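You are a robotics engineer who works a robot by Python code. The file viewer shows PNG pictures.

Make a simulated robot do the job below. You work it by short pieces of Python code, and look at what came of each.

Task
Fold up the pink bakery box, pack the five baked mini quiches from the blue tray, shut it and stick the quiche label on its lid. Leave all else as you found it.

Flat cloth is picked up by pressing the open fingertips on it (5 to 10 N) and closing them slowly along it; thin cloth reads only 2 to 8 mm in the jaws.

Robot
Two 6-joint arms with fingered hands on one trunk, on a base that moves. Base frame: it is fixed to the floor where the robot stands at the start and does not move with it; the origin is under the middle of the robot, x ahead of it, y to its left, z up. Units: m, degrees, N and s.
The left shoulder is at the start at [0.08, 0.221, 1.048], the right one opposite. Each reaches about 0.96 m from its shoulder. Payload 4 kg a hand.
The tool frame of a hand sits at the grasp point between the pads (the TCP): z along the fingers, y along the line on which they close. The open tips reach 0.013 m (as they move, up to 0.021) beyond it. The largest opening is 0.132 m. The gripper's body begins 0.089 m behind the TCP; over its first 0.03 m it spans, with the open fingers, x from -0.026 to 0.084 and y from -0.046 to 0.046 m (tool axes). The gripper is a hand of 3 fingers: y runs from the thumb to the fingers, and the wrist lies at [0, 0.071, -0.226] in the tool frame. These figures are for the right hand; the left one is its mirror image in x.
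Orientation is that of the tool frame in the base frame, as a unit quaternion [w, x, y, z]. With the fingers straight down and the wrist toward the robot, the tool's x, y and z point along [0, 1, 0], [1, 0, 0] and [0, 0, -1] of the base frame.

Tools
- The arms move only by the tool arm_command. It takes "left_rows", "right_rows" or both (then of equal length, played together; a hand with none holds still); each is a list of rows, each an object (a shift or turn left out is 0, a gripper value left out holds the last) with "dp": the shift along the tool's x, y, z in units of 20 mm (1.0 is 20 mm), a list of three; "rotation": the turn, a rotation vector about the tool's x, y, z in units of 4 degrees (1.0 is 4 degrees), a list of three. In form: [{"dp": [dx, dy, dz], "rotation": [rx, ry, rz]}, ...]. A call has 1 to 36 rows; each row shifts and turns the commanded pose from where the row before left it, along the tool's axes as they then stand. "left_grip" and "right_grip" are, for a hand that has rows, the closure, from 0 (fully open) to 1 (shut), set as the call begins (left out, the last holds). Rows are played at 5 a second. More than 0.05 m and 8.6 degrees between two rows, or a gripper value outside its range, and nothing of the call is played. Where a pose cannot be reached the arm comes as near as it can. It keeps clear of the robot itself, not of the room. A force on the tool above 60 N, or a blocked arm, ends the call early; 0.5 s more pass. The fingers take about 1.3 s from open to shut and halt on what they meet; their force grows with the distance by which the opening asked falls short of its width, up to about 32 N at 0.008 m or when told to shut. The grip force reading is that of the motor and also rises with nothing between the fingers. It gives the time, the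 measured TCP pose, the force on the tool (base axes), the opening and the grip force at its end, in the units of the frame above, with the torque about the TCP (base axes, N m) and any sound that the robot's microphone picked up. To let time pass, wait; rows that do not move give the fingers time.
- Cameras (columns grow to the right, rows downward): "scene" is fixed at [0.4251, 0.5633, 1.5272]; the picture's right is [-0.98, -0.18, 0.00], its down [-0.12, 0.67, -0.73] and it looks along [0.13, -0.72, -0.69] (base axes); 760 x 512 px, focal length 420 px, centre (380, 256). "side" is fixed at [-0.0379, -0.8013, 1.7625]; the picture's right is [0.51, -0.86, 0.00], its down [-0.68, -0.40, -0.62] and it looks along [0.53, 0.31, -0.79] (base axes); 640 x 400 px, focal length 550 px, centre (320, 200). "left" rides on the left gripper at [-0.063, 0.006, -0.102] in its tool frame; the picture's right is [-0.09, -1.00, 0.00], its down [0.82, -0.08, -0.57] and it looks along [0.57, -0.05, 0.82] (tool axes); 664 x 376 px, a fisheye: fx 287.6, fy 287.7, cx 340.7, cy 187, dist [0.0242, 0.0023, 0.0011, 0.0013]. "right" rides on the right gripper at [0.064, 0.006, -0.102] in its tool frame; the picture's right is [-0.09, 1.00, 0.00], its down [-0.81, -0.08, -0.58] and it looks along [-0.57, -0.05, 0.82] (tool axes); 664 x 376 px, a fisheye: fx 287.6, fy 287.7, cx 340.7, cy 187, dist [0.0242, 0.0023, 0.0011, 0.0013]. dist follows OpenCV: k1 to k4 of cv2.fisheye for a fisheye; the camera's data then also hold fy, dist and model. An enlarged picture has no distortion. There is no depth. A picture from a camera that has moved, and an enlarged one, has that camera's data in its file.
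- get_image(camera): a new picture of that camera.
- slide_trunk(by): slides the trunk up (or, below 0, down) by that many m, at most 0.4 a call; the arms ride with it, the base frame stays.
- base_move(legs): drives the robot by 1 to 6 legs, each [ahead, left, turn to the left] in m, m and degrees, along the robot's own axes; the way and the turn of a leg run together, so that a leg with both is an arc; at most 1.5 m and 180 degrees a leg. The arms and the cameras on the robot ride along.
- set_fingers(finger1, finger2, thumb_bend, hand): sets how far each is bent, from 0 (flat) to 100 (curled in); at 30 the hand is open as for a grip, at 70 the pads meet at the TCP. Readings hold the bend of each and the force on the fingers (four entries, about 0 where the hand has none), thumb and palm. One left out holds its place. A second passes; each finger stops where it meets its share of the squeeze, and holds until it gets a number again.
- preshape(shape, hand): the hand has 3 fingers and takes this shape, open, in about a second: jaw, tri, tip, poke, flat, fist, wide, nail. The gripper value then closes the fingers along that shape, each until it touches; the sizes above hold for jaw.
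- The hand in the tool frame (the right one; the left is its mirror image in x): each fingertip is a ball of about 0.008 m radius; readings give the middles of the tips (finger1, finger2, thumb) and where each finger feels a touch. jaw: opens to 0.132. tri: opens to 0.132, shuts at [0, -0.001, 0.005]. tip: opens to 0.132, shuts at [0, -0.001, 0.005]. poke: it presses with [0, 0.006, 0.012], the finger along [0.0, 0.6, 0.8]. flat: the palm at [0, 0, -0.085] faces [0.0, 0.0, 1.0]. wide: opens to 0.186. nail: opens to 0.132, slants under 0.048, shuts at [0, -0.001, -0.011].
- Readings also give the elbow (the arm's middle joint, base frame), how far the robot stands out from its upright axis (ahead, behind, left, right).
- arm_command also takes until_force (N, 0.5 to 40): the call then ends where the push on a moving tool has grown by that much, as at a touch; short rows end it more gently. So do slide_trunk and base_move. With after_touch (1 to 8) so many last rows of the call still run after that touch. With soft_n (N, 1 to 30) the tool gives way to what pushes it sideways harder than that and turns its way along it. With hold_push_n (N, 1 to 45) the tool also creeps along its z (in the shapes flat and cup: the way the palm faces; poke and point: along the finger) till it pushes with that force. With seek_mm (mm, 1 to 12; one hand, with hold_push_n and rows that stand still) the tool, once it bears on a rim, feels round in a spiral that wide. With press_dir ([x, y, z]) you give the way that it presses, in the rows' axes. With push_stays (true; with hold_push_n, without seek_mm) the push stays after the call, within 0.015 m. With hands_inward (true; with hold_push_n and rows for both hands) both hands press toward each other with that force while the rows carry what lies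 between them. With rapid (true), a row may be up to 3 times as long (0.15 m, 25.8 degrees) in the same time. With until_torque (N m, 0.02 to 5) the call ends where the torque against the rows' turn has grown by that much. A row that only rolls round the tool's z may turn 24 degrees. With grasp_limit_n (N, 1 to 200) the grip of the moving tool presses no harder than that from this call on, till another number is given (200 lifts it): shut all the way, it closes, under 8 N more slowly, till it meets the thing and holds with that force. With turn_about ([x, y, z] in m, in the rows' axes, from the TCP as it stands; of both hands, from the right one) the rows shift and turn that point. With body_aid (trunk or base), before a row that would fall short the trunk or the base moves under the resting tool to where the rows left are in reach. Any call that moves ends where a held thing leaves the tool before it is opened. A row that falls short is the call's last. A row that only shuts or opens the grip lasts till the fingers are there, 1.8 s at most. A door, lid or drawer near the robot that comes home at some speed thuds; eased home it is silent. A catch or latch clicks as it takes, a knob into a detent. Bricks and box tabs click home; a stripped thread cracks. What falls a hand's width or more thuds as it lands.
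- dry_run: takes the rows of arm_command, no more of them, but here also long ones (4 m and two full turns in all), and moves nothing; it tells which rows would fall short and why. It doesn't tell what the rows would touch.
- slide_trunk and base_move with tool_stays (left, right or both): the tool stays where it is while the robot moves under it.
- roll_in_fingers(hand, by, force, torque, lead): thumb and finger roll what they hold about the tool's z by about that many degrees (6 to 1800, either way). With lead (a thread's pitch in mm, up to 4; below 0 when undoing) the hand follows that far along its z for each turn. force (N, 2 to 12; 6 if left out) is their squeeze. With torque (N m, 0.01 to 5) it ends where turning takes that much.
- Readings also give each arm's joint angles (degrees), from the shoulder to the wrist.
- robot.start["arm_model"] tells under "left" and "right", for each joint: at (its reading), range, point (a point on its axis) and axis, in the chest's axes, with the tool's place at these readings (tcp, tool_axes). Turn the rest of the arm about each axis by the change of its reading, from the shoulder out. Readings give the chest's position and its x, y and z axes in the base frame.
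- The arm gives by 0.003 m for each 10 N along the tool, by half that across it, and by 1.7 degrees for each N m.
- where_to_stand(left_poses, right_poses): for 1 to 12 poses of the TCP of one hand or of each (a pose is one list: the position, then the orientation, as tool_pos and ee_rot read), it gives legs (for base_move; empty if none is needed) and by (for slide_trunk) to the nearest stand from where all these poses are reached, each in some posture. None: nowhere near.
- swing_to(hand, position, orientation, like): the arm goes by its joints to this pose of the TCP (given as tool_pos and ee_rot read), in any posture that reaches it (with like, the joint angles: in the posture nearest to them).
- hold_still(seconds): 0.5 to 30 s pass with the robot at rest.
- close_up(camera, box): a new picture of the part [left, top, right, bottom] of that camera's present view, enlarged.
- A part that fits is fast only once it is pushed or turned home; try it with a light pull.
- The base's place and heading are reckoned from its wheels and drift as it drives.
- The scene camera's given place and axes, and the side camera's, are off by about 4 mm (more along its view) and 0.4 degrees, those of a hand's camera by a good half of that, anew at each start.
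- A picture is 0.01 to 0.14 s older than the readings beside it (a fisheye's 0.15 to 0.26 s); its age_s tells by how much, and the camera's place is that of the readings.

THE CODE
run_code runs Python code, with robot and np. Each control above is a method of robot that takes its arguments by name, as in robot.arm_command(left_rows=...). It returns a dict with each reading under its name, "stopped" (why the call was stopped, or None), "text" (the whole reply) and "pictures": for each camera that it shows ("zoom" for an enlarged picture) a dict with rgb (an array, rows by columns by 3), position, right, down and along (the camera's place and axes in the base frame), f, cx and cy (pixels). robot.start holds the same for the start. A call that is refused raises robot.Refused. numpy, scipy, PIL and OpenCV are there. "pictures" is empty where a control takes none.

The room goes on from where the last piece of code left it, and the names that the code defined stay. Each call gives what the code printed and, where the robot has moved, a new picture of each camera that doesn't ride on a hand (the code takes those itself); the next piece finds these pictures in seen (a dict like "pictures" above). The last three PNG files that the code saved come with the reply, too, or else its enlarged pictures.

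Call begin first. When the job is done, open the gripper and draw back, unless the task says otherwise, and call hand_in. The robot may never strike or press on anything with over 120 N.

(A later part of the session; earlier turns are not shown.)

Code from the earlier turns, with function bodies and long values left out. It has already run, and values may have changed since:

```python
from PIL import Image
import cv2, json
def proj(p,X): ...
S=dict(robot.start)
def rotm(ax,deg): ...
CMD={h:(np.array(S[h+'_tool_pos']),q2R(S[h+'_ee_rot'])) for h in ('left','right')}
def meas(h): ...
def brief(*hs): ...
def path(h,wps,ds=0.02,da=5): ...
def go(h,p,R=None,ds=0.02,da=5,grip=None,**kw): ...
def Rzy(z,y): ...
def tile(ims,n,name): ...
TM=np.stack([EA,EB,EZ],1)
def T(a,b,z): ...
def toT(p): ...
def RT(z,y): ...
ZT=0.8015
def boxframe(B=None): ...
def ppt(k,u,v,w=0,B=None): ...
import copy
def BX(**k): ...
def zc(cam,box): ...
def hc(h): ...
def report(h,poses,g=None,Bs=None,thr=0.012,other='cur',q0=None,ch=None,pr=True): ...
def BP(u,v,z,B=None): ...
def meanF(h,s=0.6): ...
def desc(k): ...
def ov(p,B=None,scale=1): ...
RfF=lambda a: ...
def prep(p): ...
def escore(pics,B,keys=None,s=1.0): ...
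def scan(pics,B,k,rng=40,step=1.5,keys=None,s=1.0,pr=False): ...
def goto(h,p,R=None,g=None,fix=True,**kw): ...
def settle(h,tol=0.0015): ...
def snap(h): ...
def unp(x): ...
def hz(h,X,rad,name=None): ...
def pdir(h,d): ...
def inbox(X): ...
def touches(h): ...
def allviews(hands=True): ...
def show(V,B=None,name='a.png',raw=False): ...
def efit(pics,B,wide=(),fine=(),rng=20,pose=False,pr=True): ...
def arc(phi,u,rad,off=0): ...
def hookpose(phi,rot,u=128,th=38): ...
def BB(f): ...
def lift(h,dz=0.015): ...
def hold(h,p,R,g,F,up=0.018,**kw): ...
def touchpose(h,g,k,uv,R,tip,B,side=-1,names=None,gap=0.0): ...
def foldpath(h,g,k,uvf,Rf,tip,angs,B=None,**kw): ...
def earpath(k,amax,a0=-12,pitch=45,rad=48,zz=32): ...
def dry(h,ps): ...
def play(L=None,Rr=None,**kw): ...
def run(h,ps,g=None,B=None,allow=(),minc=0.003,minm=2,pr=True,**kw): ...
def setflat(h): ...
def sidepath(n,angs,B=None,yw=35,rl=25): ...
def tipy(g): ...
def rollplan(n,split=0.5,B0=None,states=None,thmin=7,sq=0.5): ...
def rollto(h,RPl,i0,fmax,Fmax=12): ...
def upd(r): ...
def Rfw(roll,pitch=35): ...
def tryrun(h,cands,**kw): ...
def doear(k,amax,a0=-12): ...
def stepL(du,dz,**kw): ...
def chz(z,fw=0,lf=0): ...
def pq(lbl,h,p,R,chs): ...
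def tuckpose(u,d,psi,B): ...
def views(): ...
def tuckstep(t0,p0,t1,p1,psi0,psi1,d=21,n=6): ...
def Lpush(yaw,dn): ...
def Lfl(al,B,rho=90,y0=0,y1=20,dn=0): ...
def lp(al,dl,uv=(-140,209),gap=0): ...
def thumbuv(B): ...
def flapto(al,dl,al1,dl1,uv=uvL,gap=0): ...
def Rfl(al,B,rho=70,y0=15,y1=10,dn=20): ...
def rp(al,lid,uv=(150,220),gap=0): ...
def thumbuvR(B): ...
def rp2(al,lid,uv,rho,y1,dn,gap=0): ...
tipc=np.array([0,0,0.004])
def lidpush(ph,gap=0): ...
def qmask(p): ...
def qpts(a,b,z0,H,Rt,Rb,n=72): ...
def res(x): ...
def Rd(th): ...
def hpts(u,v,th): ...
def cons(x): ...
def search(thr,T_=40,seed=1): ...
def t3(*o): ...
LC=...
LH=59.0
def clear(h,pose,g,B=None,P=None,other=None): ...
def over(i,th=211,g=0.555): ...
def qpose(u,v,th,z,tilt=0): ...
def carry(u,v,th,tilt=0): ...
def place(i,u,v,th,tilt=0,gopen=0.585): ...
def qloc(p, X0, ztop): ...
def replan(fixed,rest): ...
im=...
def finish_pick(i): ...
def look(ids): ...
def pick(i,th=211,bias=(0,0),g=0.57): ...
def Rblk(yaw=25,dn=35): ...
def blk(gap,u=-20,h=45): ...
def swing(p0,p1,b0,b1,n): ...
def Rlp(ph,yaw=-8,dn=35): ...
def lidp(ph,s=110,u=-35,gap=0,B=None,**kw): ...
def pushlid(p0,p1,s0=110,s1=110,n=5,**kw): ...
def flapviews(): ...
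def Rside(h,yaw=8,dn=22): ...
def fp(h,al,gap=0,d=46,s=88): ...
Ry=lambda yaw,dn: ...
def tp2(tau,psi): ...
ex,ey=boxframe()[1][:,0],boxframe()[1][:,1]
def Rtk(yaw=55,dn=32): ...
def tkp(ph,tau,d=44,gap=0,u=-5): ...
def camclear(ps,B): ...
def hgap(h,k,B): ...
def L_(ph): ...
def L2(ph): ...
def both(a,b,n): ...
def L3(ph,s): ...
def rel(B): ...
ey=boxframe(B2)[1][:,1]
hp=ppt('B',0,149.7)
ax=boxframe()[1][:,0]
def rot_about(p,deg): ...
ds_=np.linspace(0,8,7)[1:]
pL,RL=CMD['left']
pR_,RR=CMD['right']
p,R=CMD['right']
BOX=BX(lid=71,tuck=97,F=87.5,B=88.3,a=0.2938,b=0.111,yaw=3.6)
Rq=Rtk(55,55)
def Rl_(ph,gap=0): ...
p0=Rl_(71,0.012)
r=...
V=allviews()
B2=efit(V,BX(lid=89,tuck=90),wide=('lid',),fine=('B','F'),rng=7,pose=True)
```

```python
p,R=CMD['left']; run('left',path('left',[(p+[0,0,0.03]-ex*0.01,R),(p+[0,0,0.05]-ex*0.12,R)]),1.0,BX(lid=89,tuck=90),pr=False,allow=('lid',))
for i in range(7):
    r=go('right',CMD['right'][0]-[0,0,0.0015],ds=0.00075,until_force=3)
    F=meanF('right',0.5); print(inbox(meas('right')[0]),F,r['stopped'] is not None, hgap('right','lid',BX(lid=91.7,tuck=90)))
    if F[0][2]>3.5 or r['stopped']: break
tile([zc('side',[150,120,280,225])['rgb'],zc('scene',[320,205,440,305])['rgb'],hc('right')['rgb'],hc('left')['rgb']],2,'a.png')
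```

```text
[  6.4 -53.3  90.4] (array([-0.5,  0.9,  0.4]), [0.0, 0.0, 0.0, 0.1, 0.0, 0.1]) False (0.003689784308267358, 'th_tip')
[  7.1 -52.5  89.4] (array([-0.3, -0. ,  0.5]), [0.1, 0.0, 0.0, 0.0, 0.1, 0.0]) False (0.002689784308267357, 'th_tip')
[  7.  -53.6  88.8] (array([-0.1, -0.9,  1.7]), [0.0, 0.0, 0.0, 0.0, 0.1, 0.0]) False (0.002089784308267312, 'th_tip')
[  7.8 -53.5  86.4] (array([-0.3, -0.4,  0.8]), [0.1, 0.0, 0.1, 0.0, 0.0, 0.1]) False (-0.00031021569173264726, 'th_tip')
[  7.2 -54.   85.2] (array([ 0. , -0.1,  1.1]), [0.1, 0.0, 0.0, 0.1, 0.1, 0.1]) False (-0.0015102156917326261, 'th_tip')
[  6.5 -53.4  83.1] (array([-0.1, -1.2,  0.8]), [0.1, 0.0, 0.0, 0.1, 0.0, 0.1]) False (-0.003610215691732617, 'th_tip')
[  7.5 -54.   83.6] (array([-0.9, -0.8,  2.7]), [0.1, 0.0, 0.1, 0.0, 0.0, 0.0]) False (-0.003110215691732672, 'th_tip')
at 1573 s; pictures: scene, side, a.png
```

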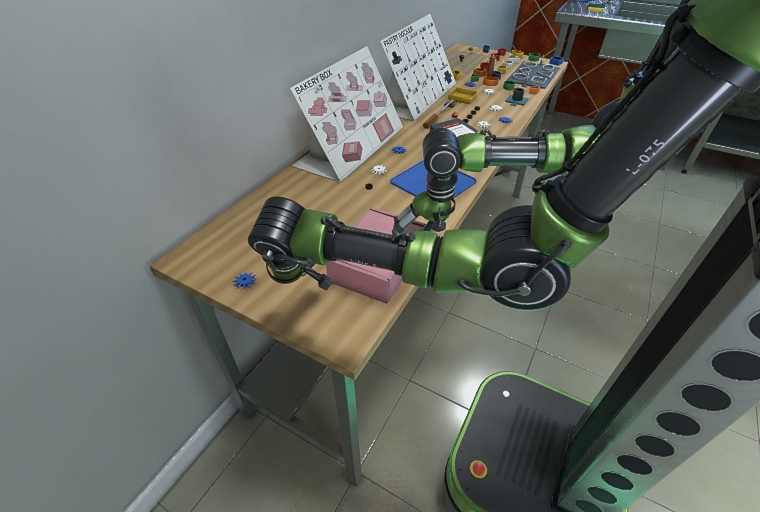

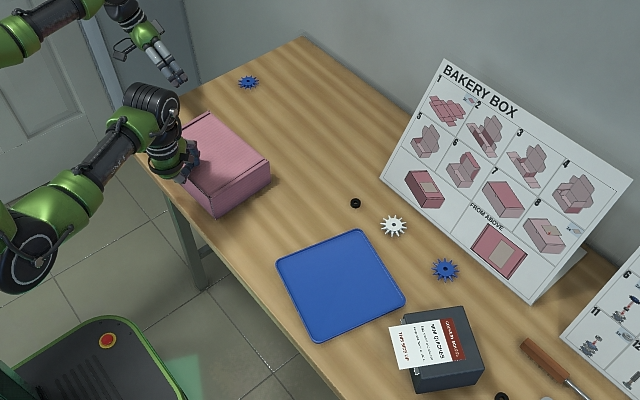

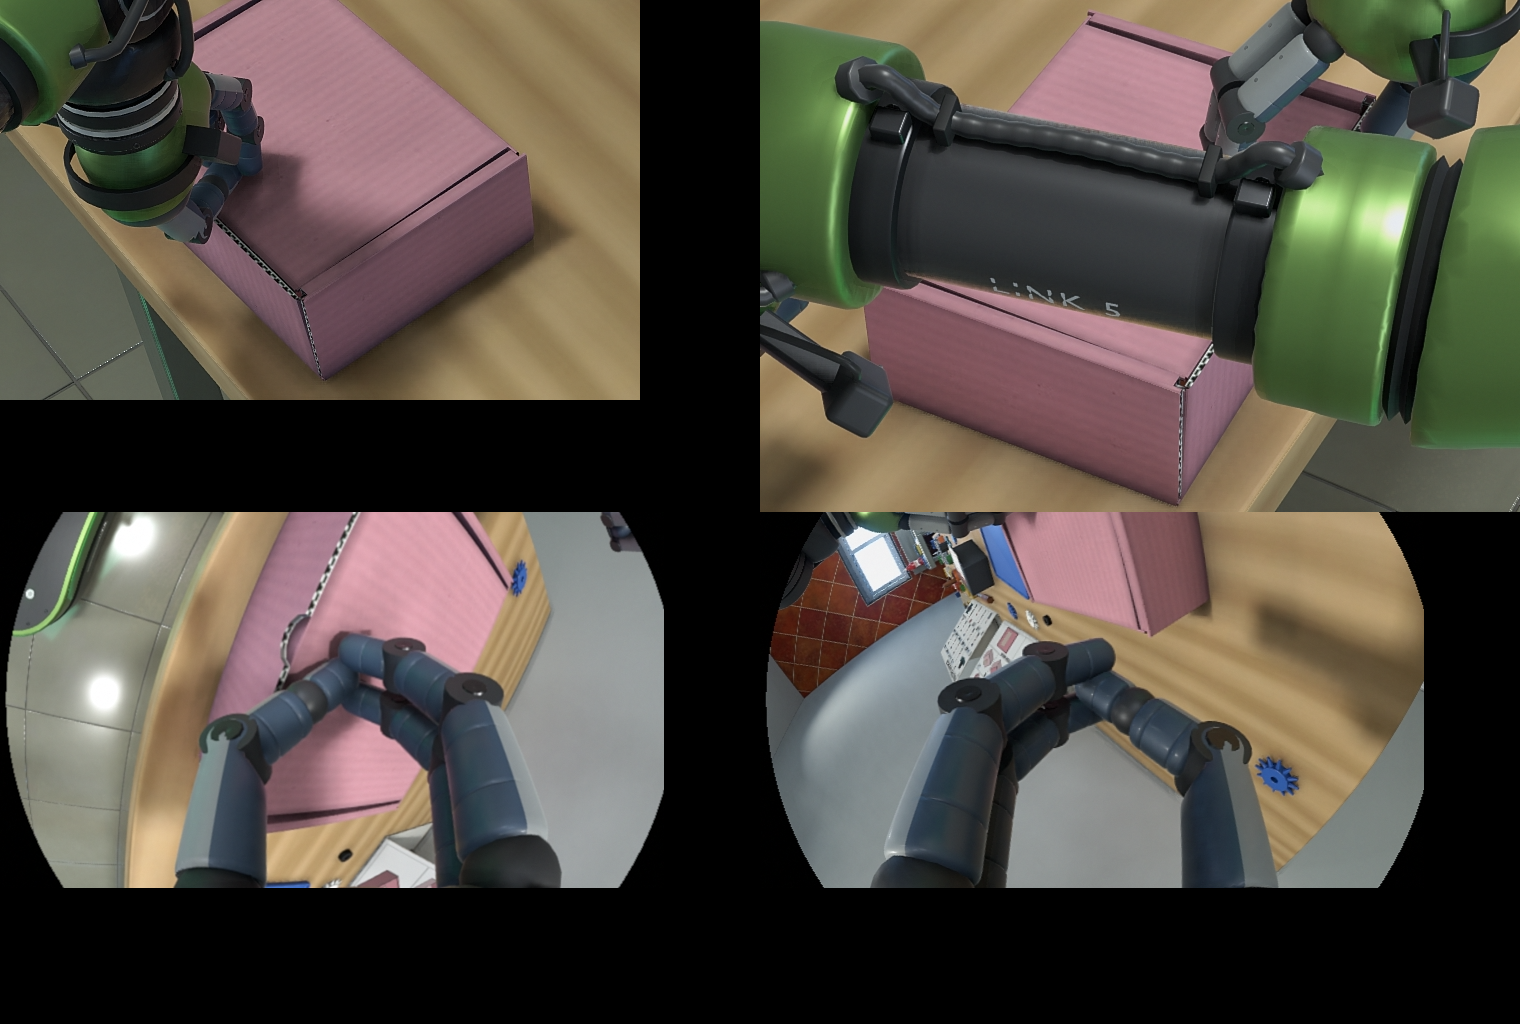

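```python
upd(robot.hold_still(seconds=30)); upd(robot.hold_still(seconds=30))
p,R=CMD['right']
play(Rr=path('right',[(p+[0,0,0.02],R)],ds=0.002))
BOX=BX(lid=91,tuck=88)
run('right',path('right',[(BP(120,-110,150),Rtk(45,35))]),1.0,pr=False)
run('left',path('left',[(BP(-190,-40,110),Ry(15,25))]),0.3,pr=False); settle('left'); settle('right')
def boxshots(): return [zc('side',[150,110,280,225])['rgb'],zc('scene',[320,200,440,305])['rgb'],hc('right')['rgb'],hc('left')['rgb']]
upd(robot.hold_still(seconds=1)); s0=boxshots(); tile(s0,2,'a.png')
```

```text
at 1641 s; pictures: scene, side, a.png
```

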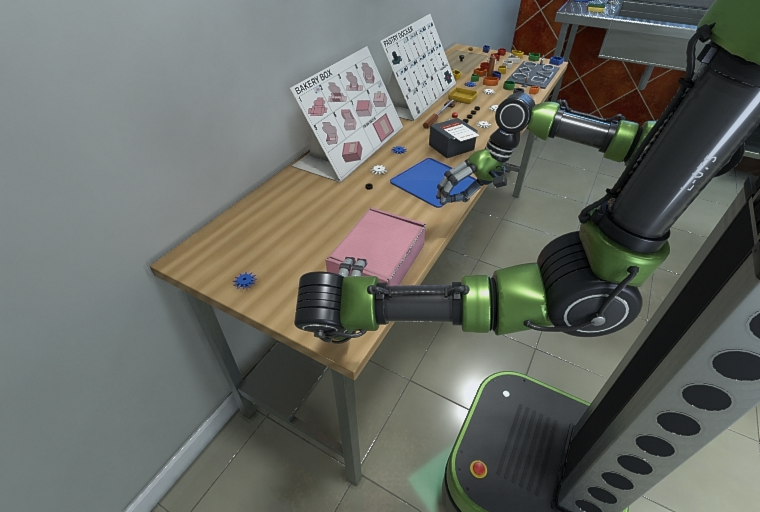

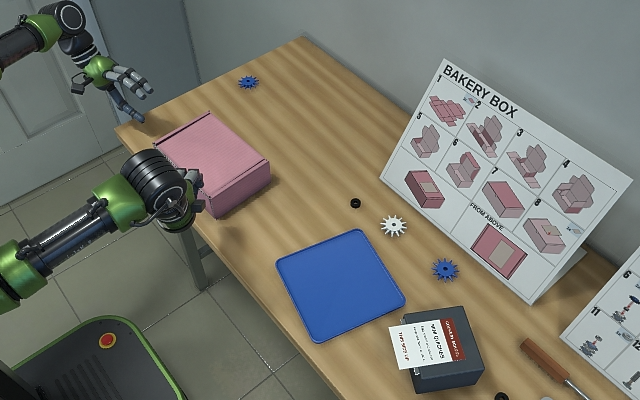

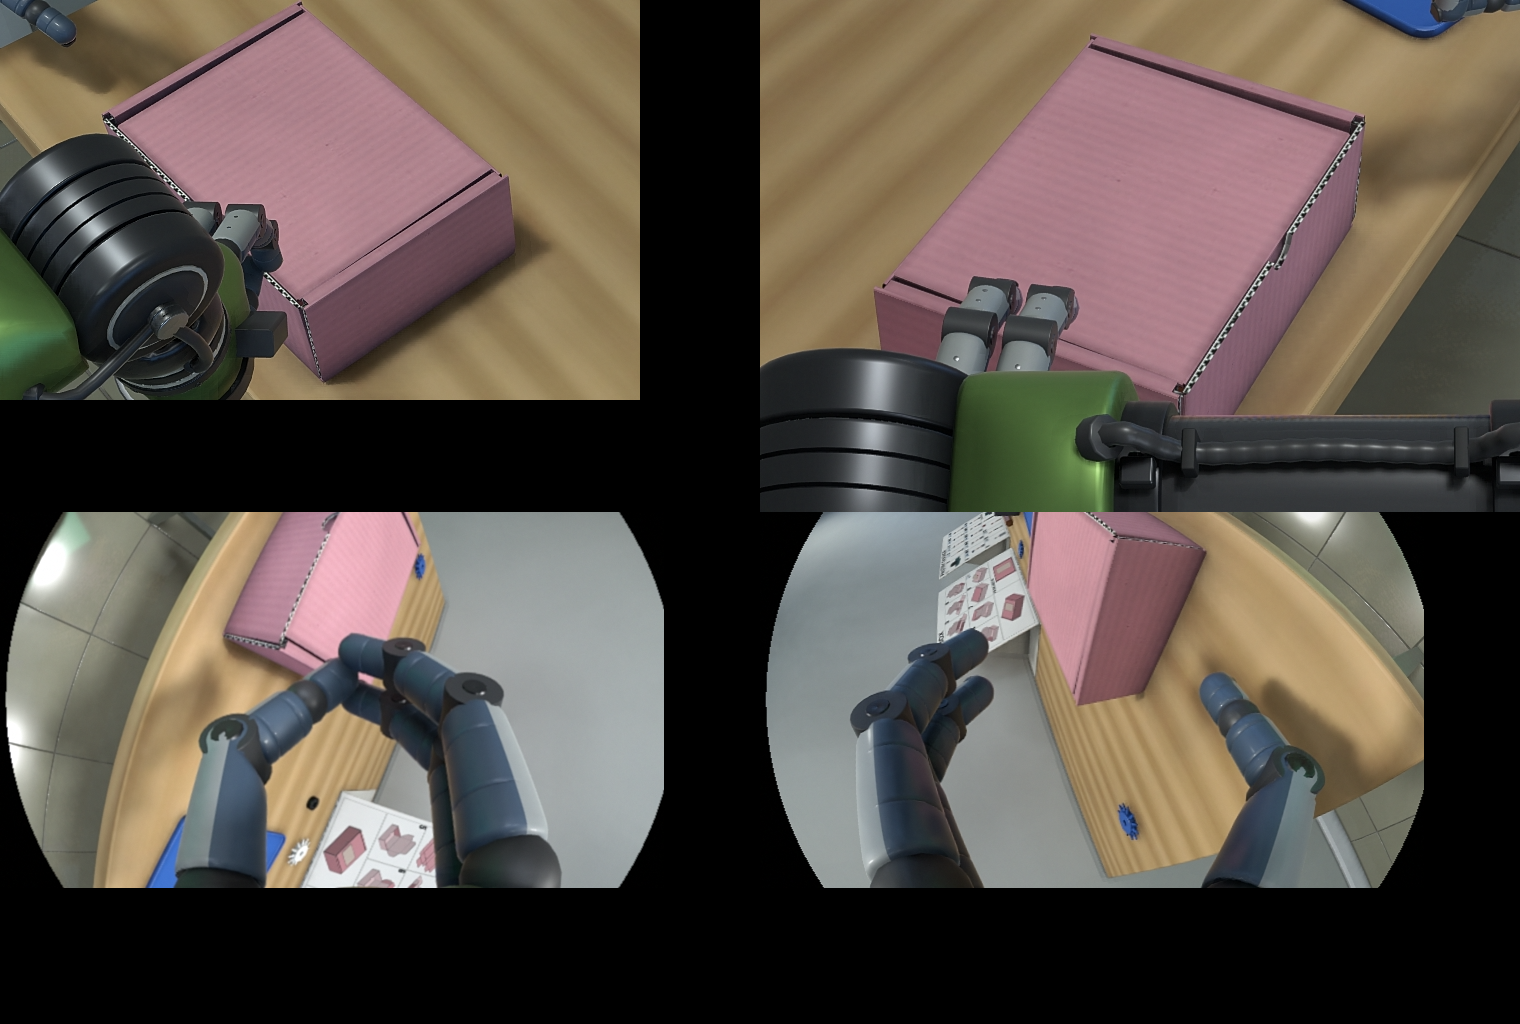

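```python
c1=zc('side',[455,195,545,295]); c2=zc('side',[510,200,585,270]); c3=zc('scene',[362,102,408,152])
Image.fromarray(c1['rgb']).resize((1280,800),Image.LANCZOS).save('a.png'); tile([c2['rgb'],c3['rgb']],2,'b.png')
```

```text
at 1641 s; pictures: a.png, b.png
```

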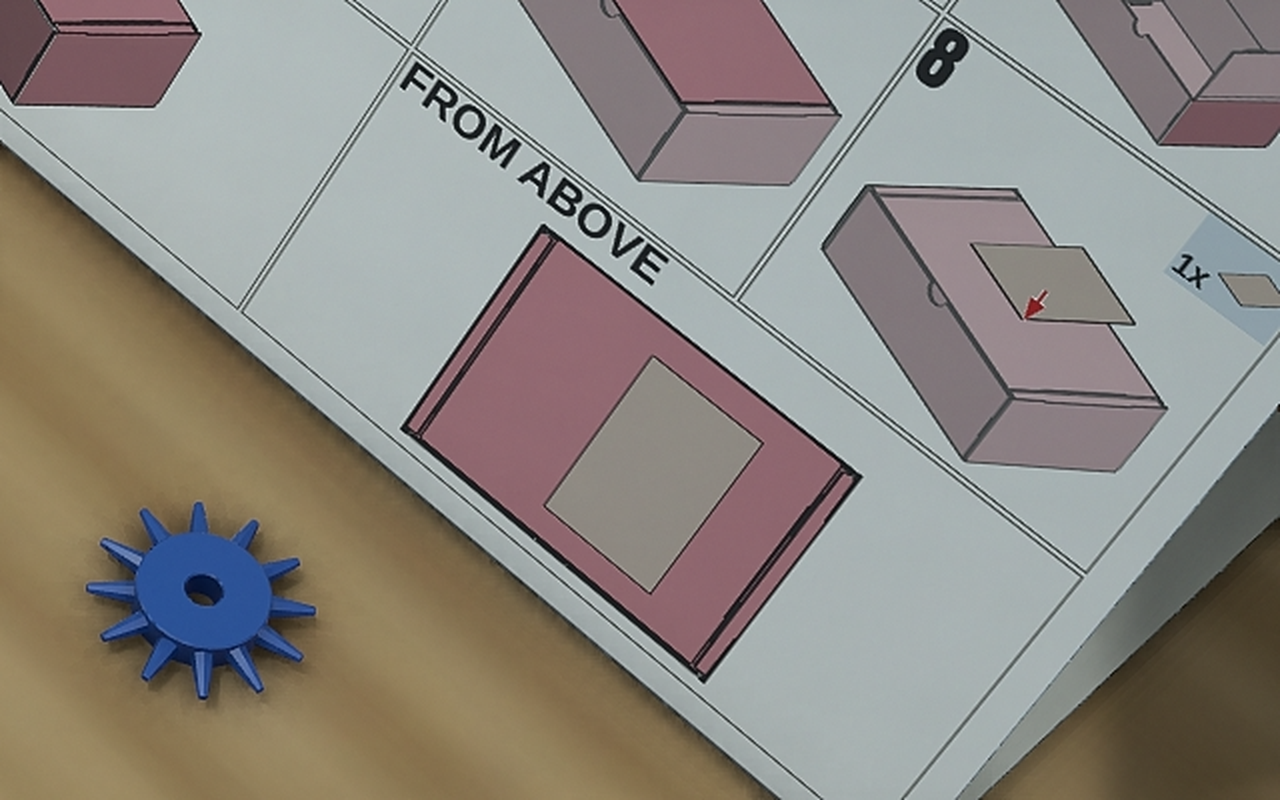

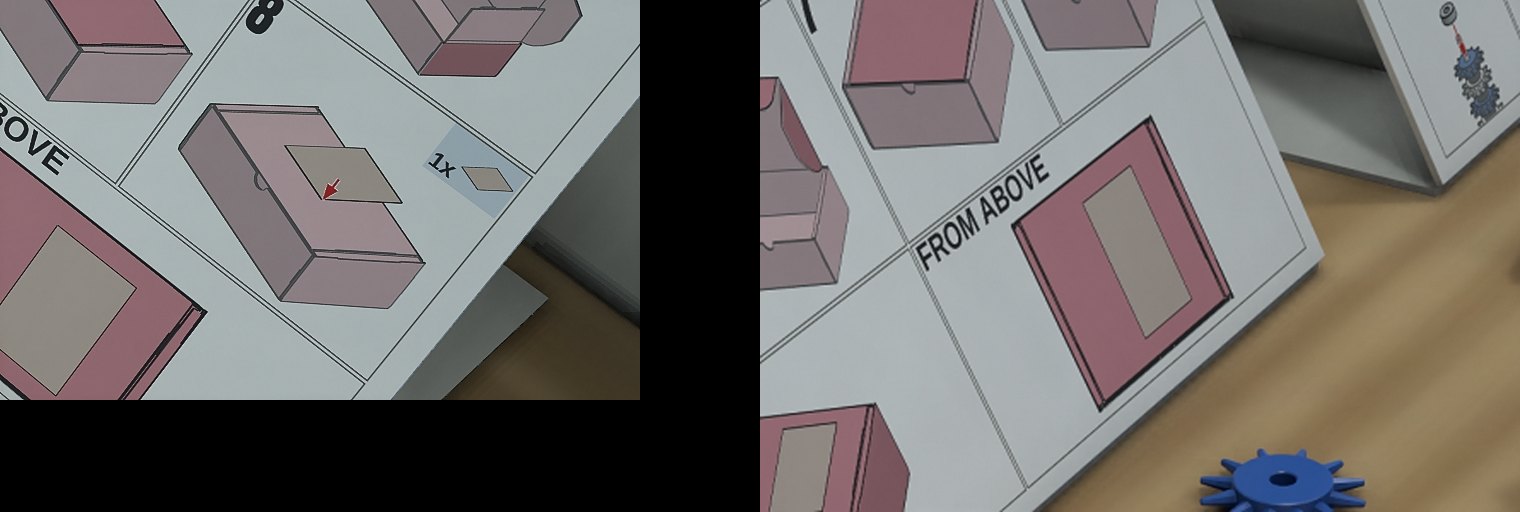

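```python
Hm=cv2.getPerspectiveTransform(np.float32([[545,227],[861,476],[706,683],[402,428]]),np.float32([[-109.4,77.7],[109.4,77.7],[109.4,-77.7],[-109.4,-77.7]]))
lc=cv2.perspectiveTransform(np.float32([[[654,356],[763,443],[652,594],[544,507]]]),Hm)[0]; print(np.round(lc,1),lc.mean(0))
Hm=cv2.getPerspectiveTransform(np.float32([[1013,226],[1152,117],[1232,296],[1101,411]]),np.float32([[-109.4,77.7],[109.4,77.7],[109.4,-77.7],[-109.4,-77.7]]))
lc=cv2.perspectiveTransform(np.float32([[[1083,204],[1131,166],[1192,299],[1146,338]]]),Hm)[0]; print(np.round(lc,1),lc.mean(0))
V=allviews(); BOX=efit(V,BX(lid=92.5,tuck=88,B=88.3,F=88),fine=('lid','B','F'),pose=True); show(V,BOX,'a.png')
```

```text
[[-17.5  57. ]
 [ 57.8  56.9]
 [ 58.1 -57. ]
 [-17.7 -58.4]] [20.1676 -0.3849]
[[-19.5  57.7]
 [ 57.2  57.5]
 [ 58.1 -57.4]
 [-18.5 -56.9]] [19.3262  0.2065]
efit {'a': 294.5, 'b': 114.1, 'yaw': 3.1, 'lid': 85.4, 'B': 95.6, 'F': 86.0}
at 1641 s; pictures: scene, side, a.png
```

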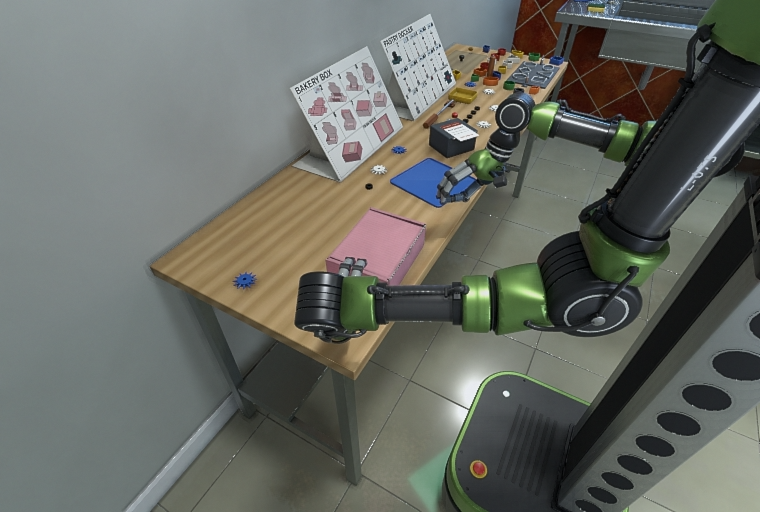

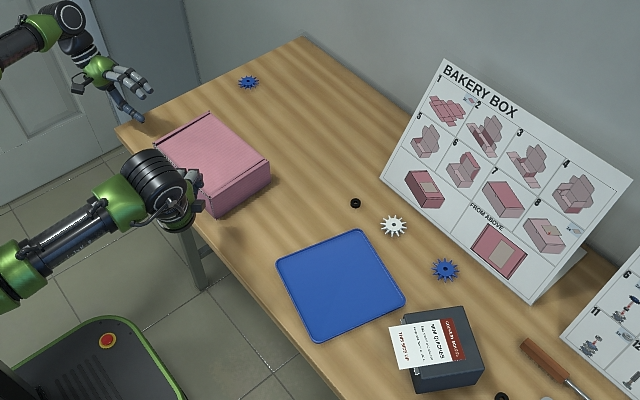

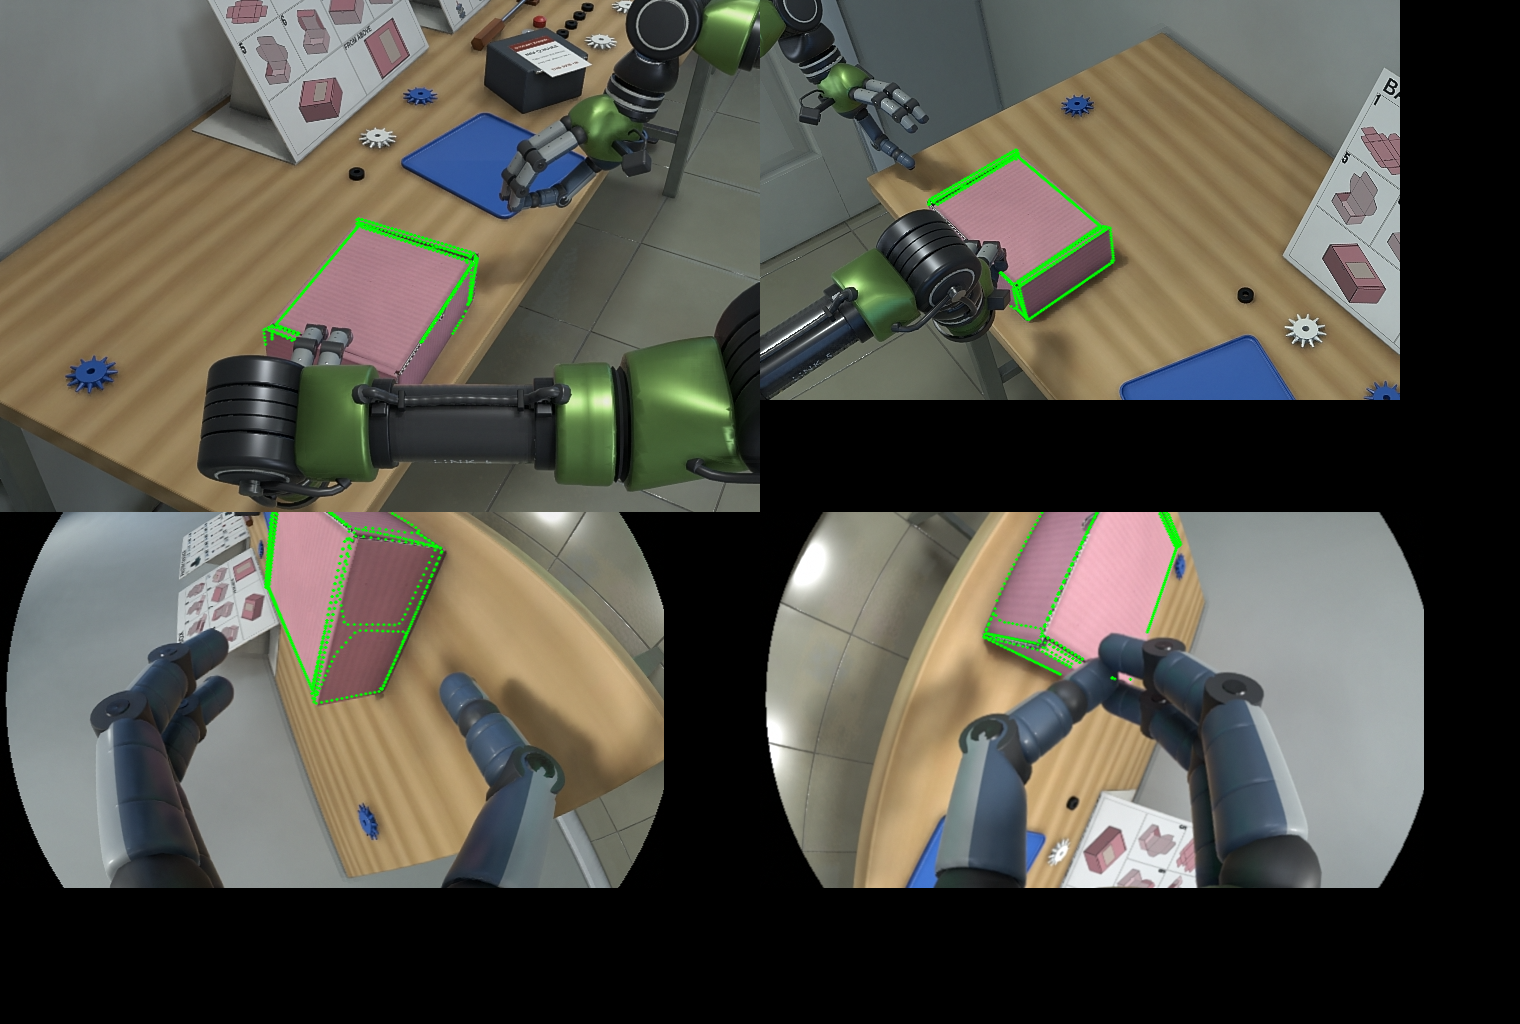

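```python
BOX=BX(lid=93,tuck=88,B=88.3,F=88,a=0.2940,b=0.1125,yaw=3.3)
ld=TM@np.array([np.cos(np.radians(LH)),np.sin(np.radians(LH)),0]); lw=TM@np.array([np.sin(np.radians(LH)),-np.cos(np.radians(LH)),0])
Lend=T(*(0.5*(LC['BL'][0]+LC['BR'][0]))); print(toT(Lend))
PSI=18
Rlab=Rzy(ld*np.cos(np.radians(PSI))-np.array([0,0,np.sin(np.radians(PSI))]),[0,0,1])
pg=Lend+ld*0.012-Rlab@np.array([0,0,0.004])
ps=path('right',[(T(0.62,-0.02,ZT+0.17),RT([0.1,0.85,-0.5],[0,0,1])),(pg-ld*0.07+[0,0,0.04],Rlab),(pg-ld*0.045,Rlab)],da=6)
run('right',ps,0.8); settle('right',0.001)
report('right',[(pg,Rlab)],0.8); report('right',[(pg,Rlab)],1.0)
upd(robot.hold_still(seconds=0.6)); hl=hc('right'); im=hl['rgb'].copy()
for k in('BL','BR','TL','TR','barL','barR'):
    u,v=proj(hl,T(*LC[k][0]))[0]; cv2.circle(im,(int(round(u)),int(round(v))),2,(0,255,0),-1)
Image.fromarray(im).resize((1328,752),Image.LANCZOS).save('a.png')
tile([zc('side',[350,290,490,400])['rgb'],zc('scene',[425,105,505,170])['rgb']],2,'b.png')
```

```text
[0.8774 0.1    0.8758]
right worst margin 26.2 end q [ 42.  -2.  76.   9. -42. -16.] min elbow z 1.148 min wrist z 1.014 min|q5| 42
   n=27 maxdq=5 near: {}
Traceback (most recent call last):
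  File "code175", line 8, in <module>
    run('right',ps,0.8); settle('right',0.001)
    ~~~^^^^^^^^^^^^^^^^
  File "code62", line 26, in run
    if d: raise RuntimeError('not played: %s'%d)
          ^^^^^^^^^^^^^^^^^^^^^^^^^^^^^^^^^^^^^^
RuntimeError: not played: ["right hand would fall short: row 8, 9, 10, 11, 12, 13, 14, 15, 16, 17, 18, 19, 20, 21, 22, 23 (row 8: the arm would meet the robot's body; short by 0.018 m and 5.0 degrees; another posture of the arm reaches the last pose; with body_aid the robot looks for a place from which the rows are in reach)"]
at 1641 s; pictures: scene, side
```

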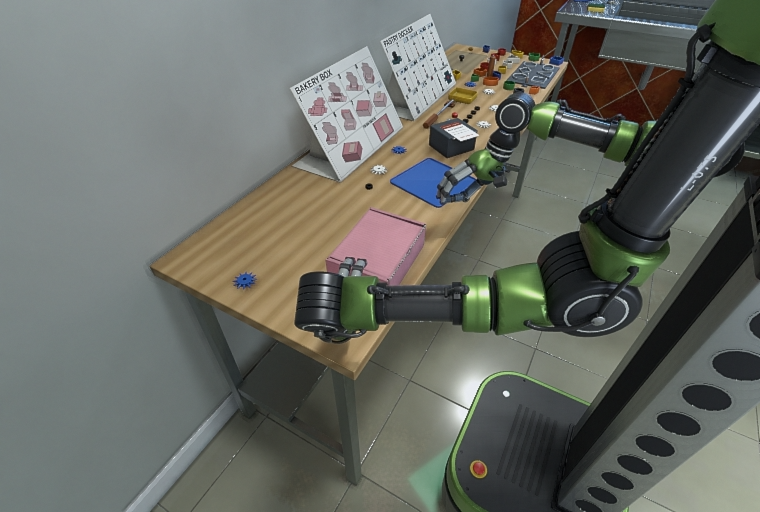

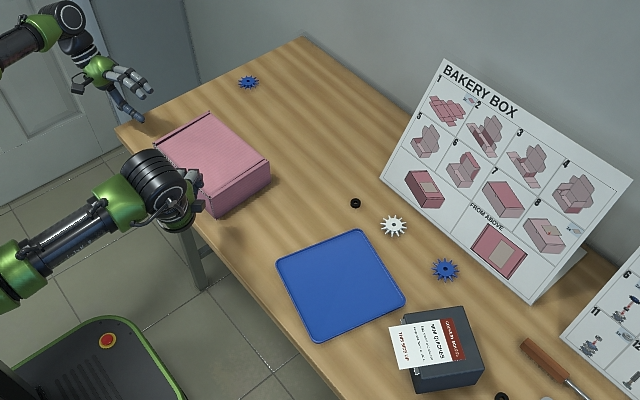

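```python
cands=[path('right',[(T(0.52,b,ZT+0.17),Rtk(65,40)),(T(0.68,b,ZT+0.17),RT([0.2,0.8,-0.55],[0,0,1])),(pg-ld*0.055+[0,0,0.04],Rlab),(pg-ld*0.04,Rlab)],da=6) for b in(0.08,0.12,0.16)]
tryrun('right',cands,g=0.8); settle('right',0.001)
report('right',[(pg,Rlab)],0.8); report('right',[(pg,Rlab)],1.0)
def labview():
    upd(robot.hold_still(seconds=0.6)); hl=hc('right'); im=hl['rgb'].copy()
    for k in('BL','BR','TL','TR','barL','barR'):
        u,v=proj(hl,T(*LC[k][0]))[0]; cv2.circle(im,(int(round(u)),int(round(v))),2,(0,255,0),-1)
    Image.fromarray(im).resize((1328,752),Image.LANCZOS).save('a.png')
    tile([zc('side',[350,290,490,400])['rgb'],zc('scene',[425,105,505,170])['rgb']],2,'b.png'); return hl
hl=labview()
```

```text
right worst margin 23.0 end q [ 42.  -2.  75.   8. -42. -15.] min elbow z 1.148 min wrist z 1.014 min|q5| 42
   n=28 maxdq=4 near: {}
right worst margin 65.3 end q [ 40.   5.  67.   8. -41. -14.] min elbow z 1.155 min wrist z 1.014 min|q5| 41
   n=1 maxdq=0 near: {'disp': '12 f1_tip @0', 'label': '11 f1_tip @0'}
right worst margin 65.3 end q [ 40.   5.  67.   8. -41. -14.] min elbow z 1.155 min wrist z 1.014 min|q5| 41
   n=1 maxdq=0 near: {'disp': '0 f2_tip @0', 'label': '-5 th_tip @0'}
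at 1649 s; pictures: scene, side, a.png, b.png
```

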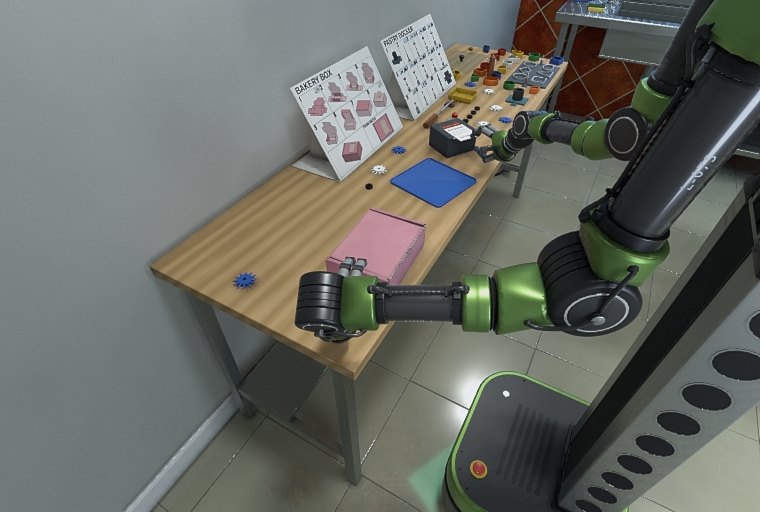

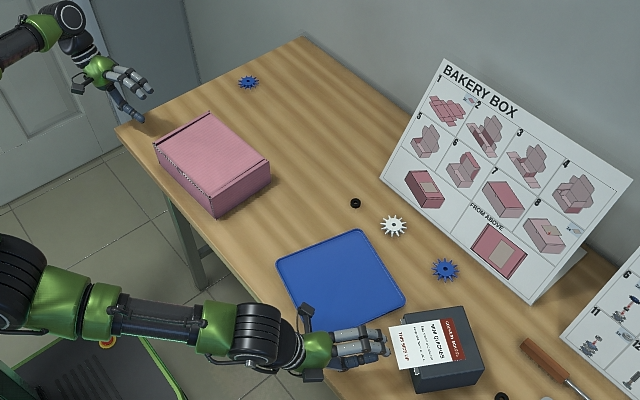

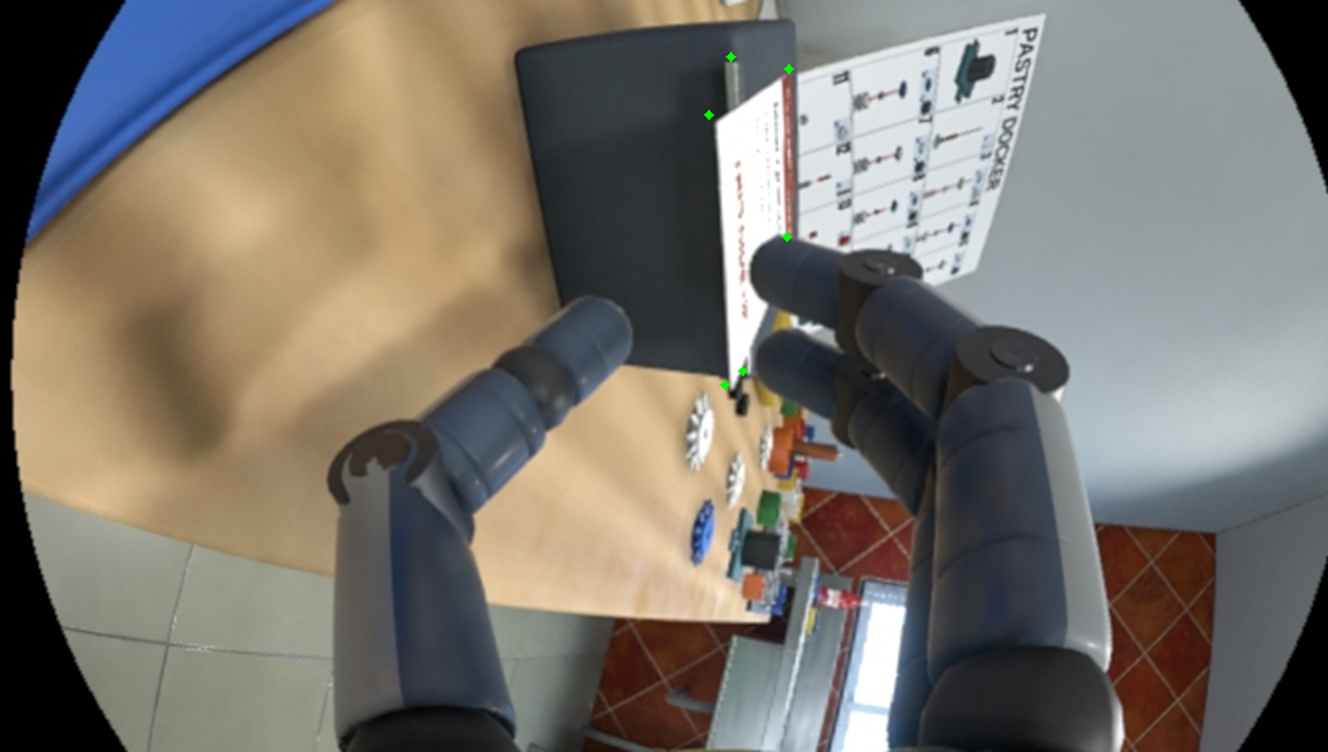

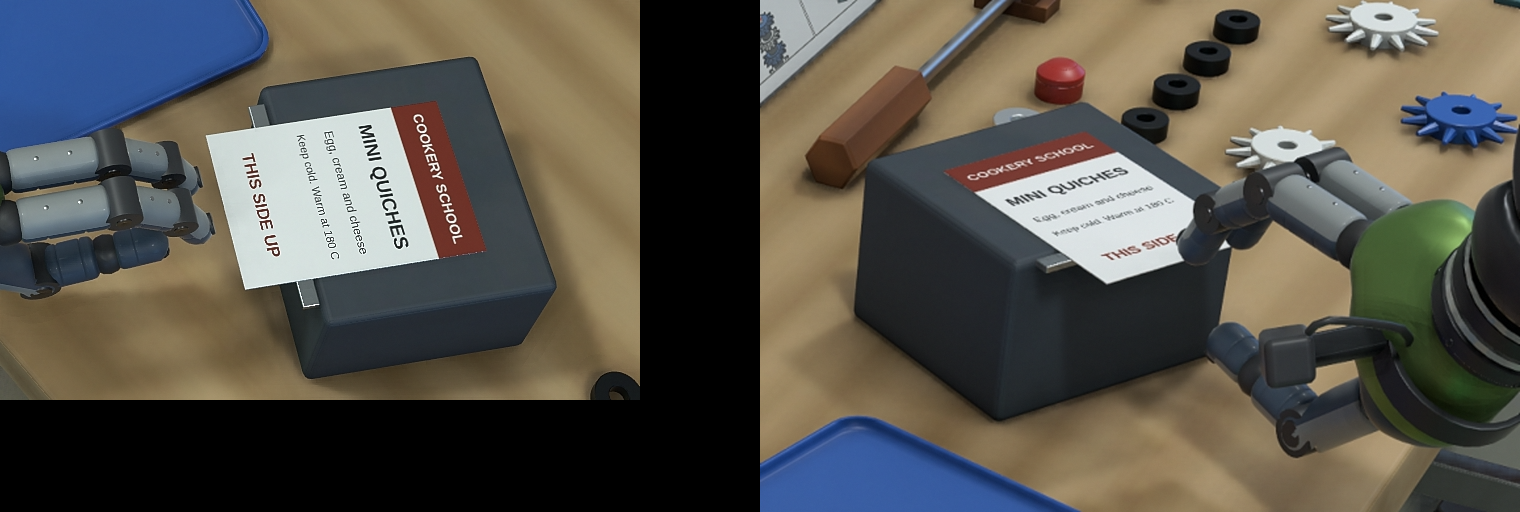

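```python
import inspect
V=labview()
p1=robot.get_image(camera='scene')['pictures']['scene']; p2=robot.get_image(camera='side')['pictures']['side']
from PIL import Image
im=Image.new('RGB',(760+640,512)); im.paste(Image.fromarray(p1['rgb']),(0,0)); im.paste(Image.fromarray(p2['rgb']),(760,0)); im.save('gen.png')
brief('right','left')
print(S.keys())
```

```text
right p [ 0.33   -0.6962  0.8764] err mm [-1.1 -0.6 -0.6] aerr 0.3 F [-0.5, -0.4, 0.1] w 0.0248 ff [0.0, 0.0, 0.0, 0.1, 0.0, 0.0] q [41.6, -2.0, 0.0, 75.8, 8.2, -42.8, -15.4]
left p [0.569  0.0197 0.914 ] err mm [ 1.  -1.   1.2] aerr 0.1 F [0.6, 0.5, 0.5] w 0.0923 ff [0.1, 0.0, 0.1, 0.0, 0.0, 0.0] q [23.4, 1.7, 0.0, 81.9, 25.0, -86.2, -97.1]
dict_keys(['stopped', 'text', 'clock', 'left_tool_pos', 'left_ee_rot', 'left_wrist_force', 'left_torque', 'left_width', 'left_grip_force', 'left_shape', 'left_bend', 'left_finger forces', 'left_fingertips', 'left_joint angles', 'left_elbow', 'right_tool_pos', 'right_ee_rot', 'right_wrist_force', 'right_torque', 'right_width', 'right_grip_force', 'right_shape', 'right_bend', 'right_finger forces', 'right_fingertips', 'right_joint angles', 'right_elbow', 'trunk travel left (down, up)', 'robot x, y, heading', 'stands out', 'chest position', 'chest axes', 'pictures', 'arm_model', "left joints allow a turn about the tool's z of", 'left_mean force', 'right_mean force', "right joints allow a turn about the tool's z of", 'left_touch', 'stopped in row 9 (left hand)', 'stopped in row 3 (left hand)', 'right_touch', 'stopped in row 4 (left hand)', 'left_still pressing with', 'stopped in row 6 (left hand)', 'stopped in row 7 (left hand)', 'stopped in row 12 (right hand)', 'stopped in row 10 (right hand)', 'stopped in row 8 (left hand)', 'right hand out of reach, approached as far as the arm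 can', 'heard', 'stopped in row 9 (right hand)', 'right_still pressing with', 'stopped in row 7 (right hand)', 'stopped in row 6 (right hand)'])
at 1650 s; pictures: scene, side, a.png, b.png, gen.png
```

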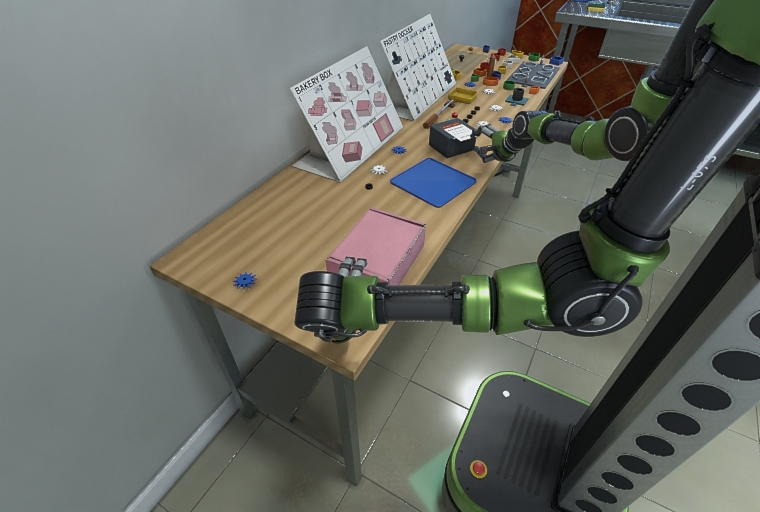

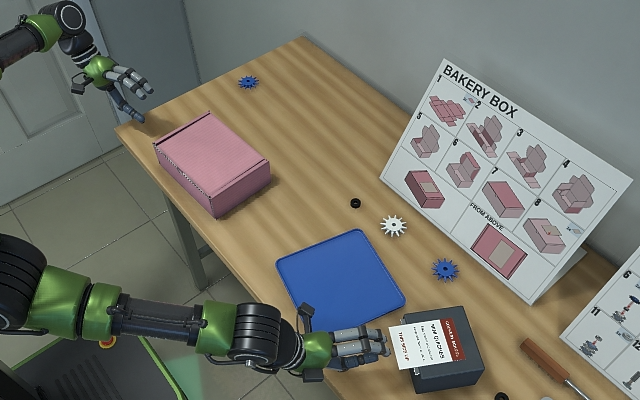

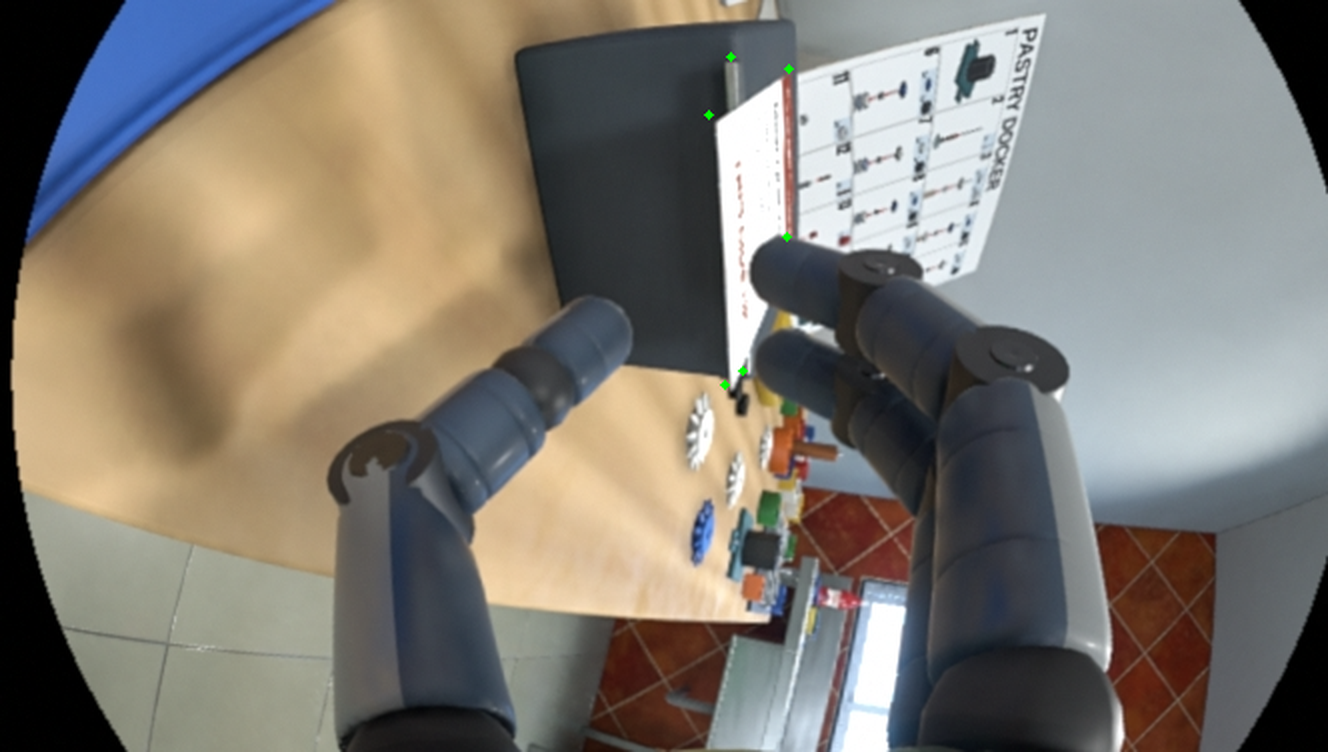

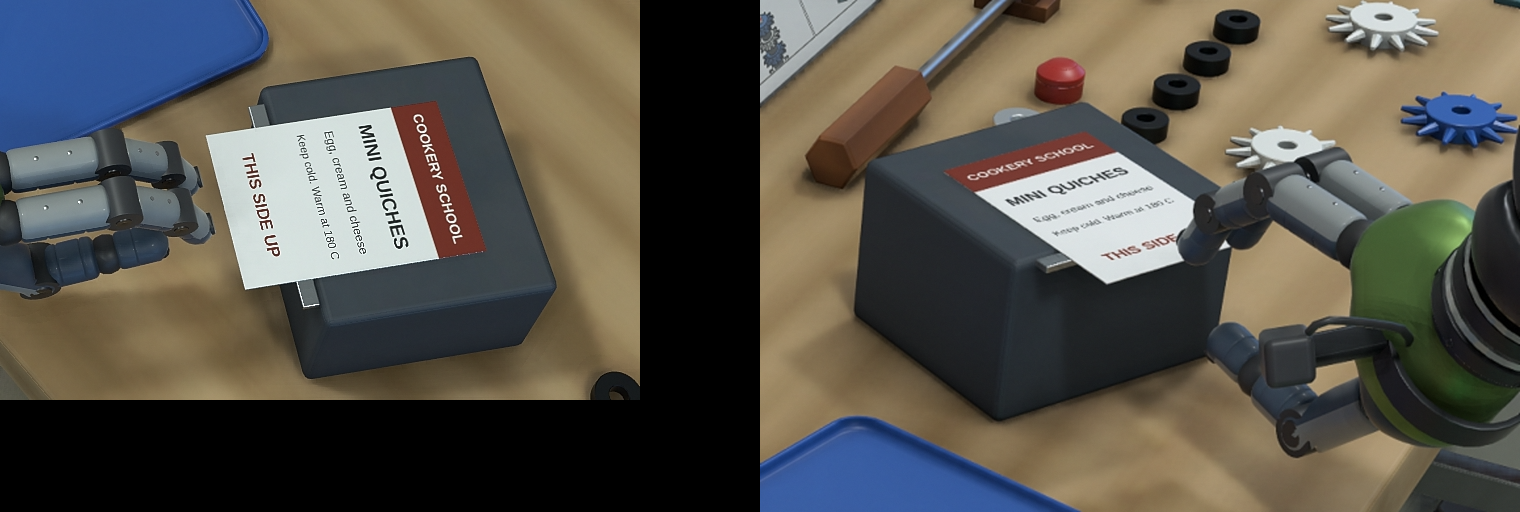

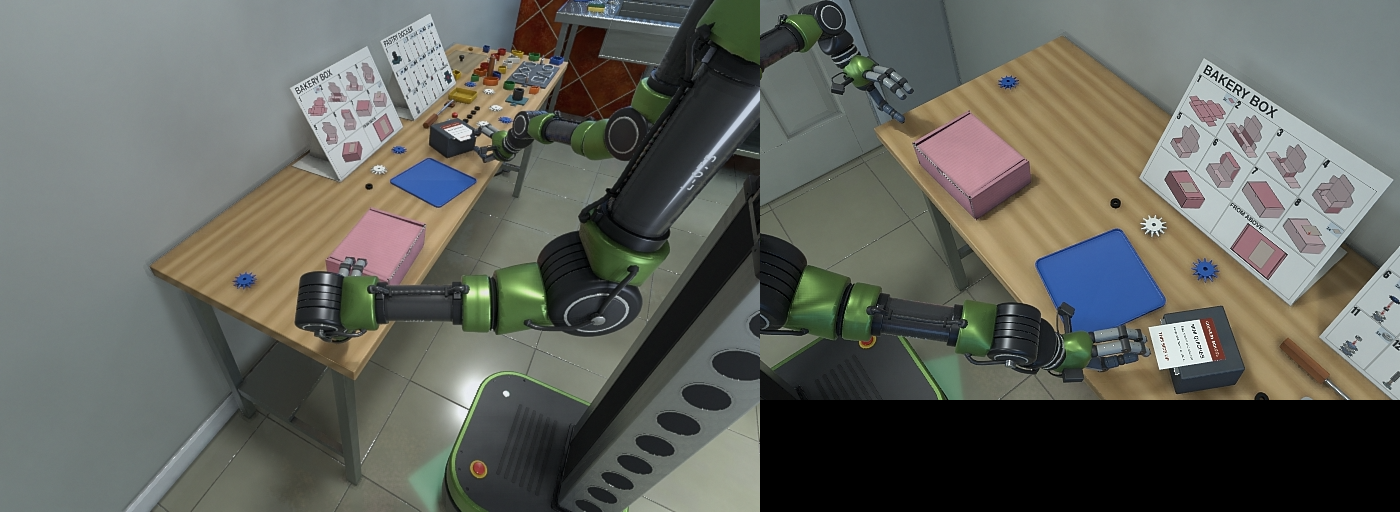

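```python
a=zc('side',[455,190,545,290]); b=zc('side',[505,200,585,270]); c=zc('scene',[340,100,410,175])
print(type(a), a.keys() if isinstance(a,dict) else '')
tile([a['rgb'],b['rgb']],2,'a.png'); Image.fromarray(c['rgb']).save('b.png')
```

```text
<class 'dict'> dict_keys(['position', 'right', 'down', 'along', 'f', 'cx', 'cy', 'age_s', 'rgb'])
at 1650 s; pictures: a.png, b.png
```

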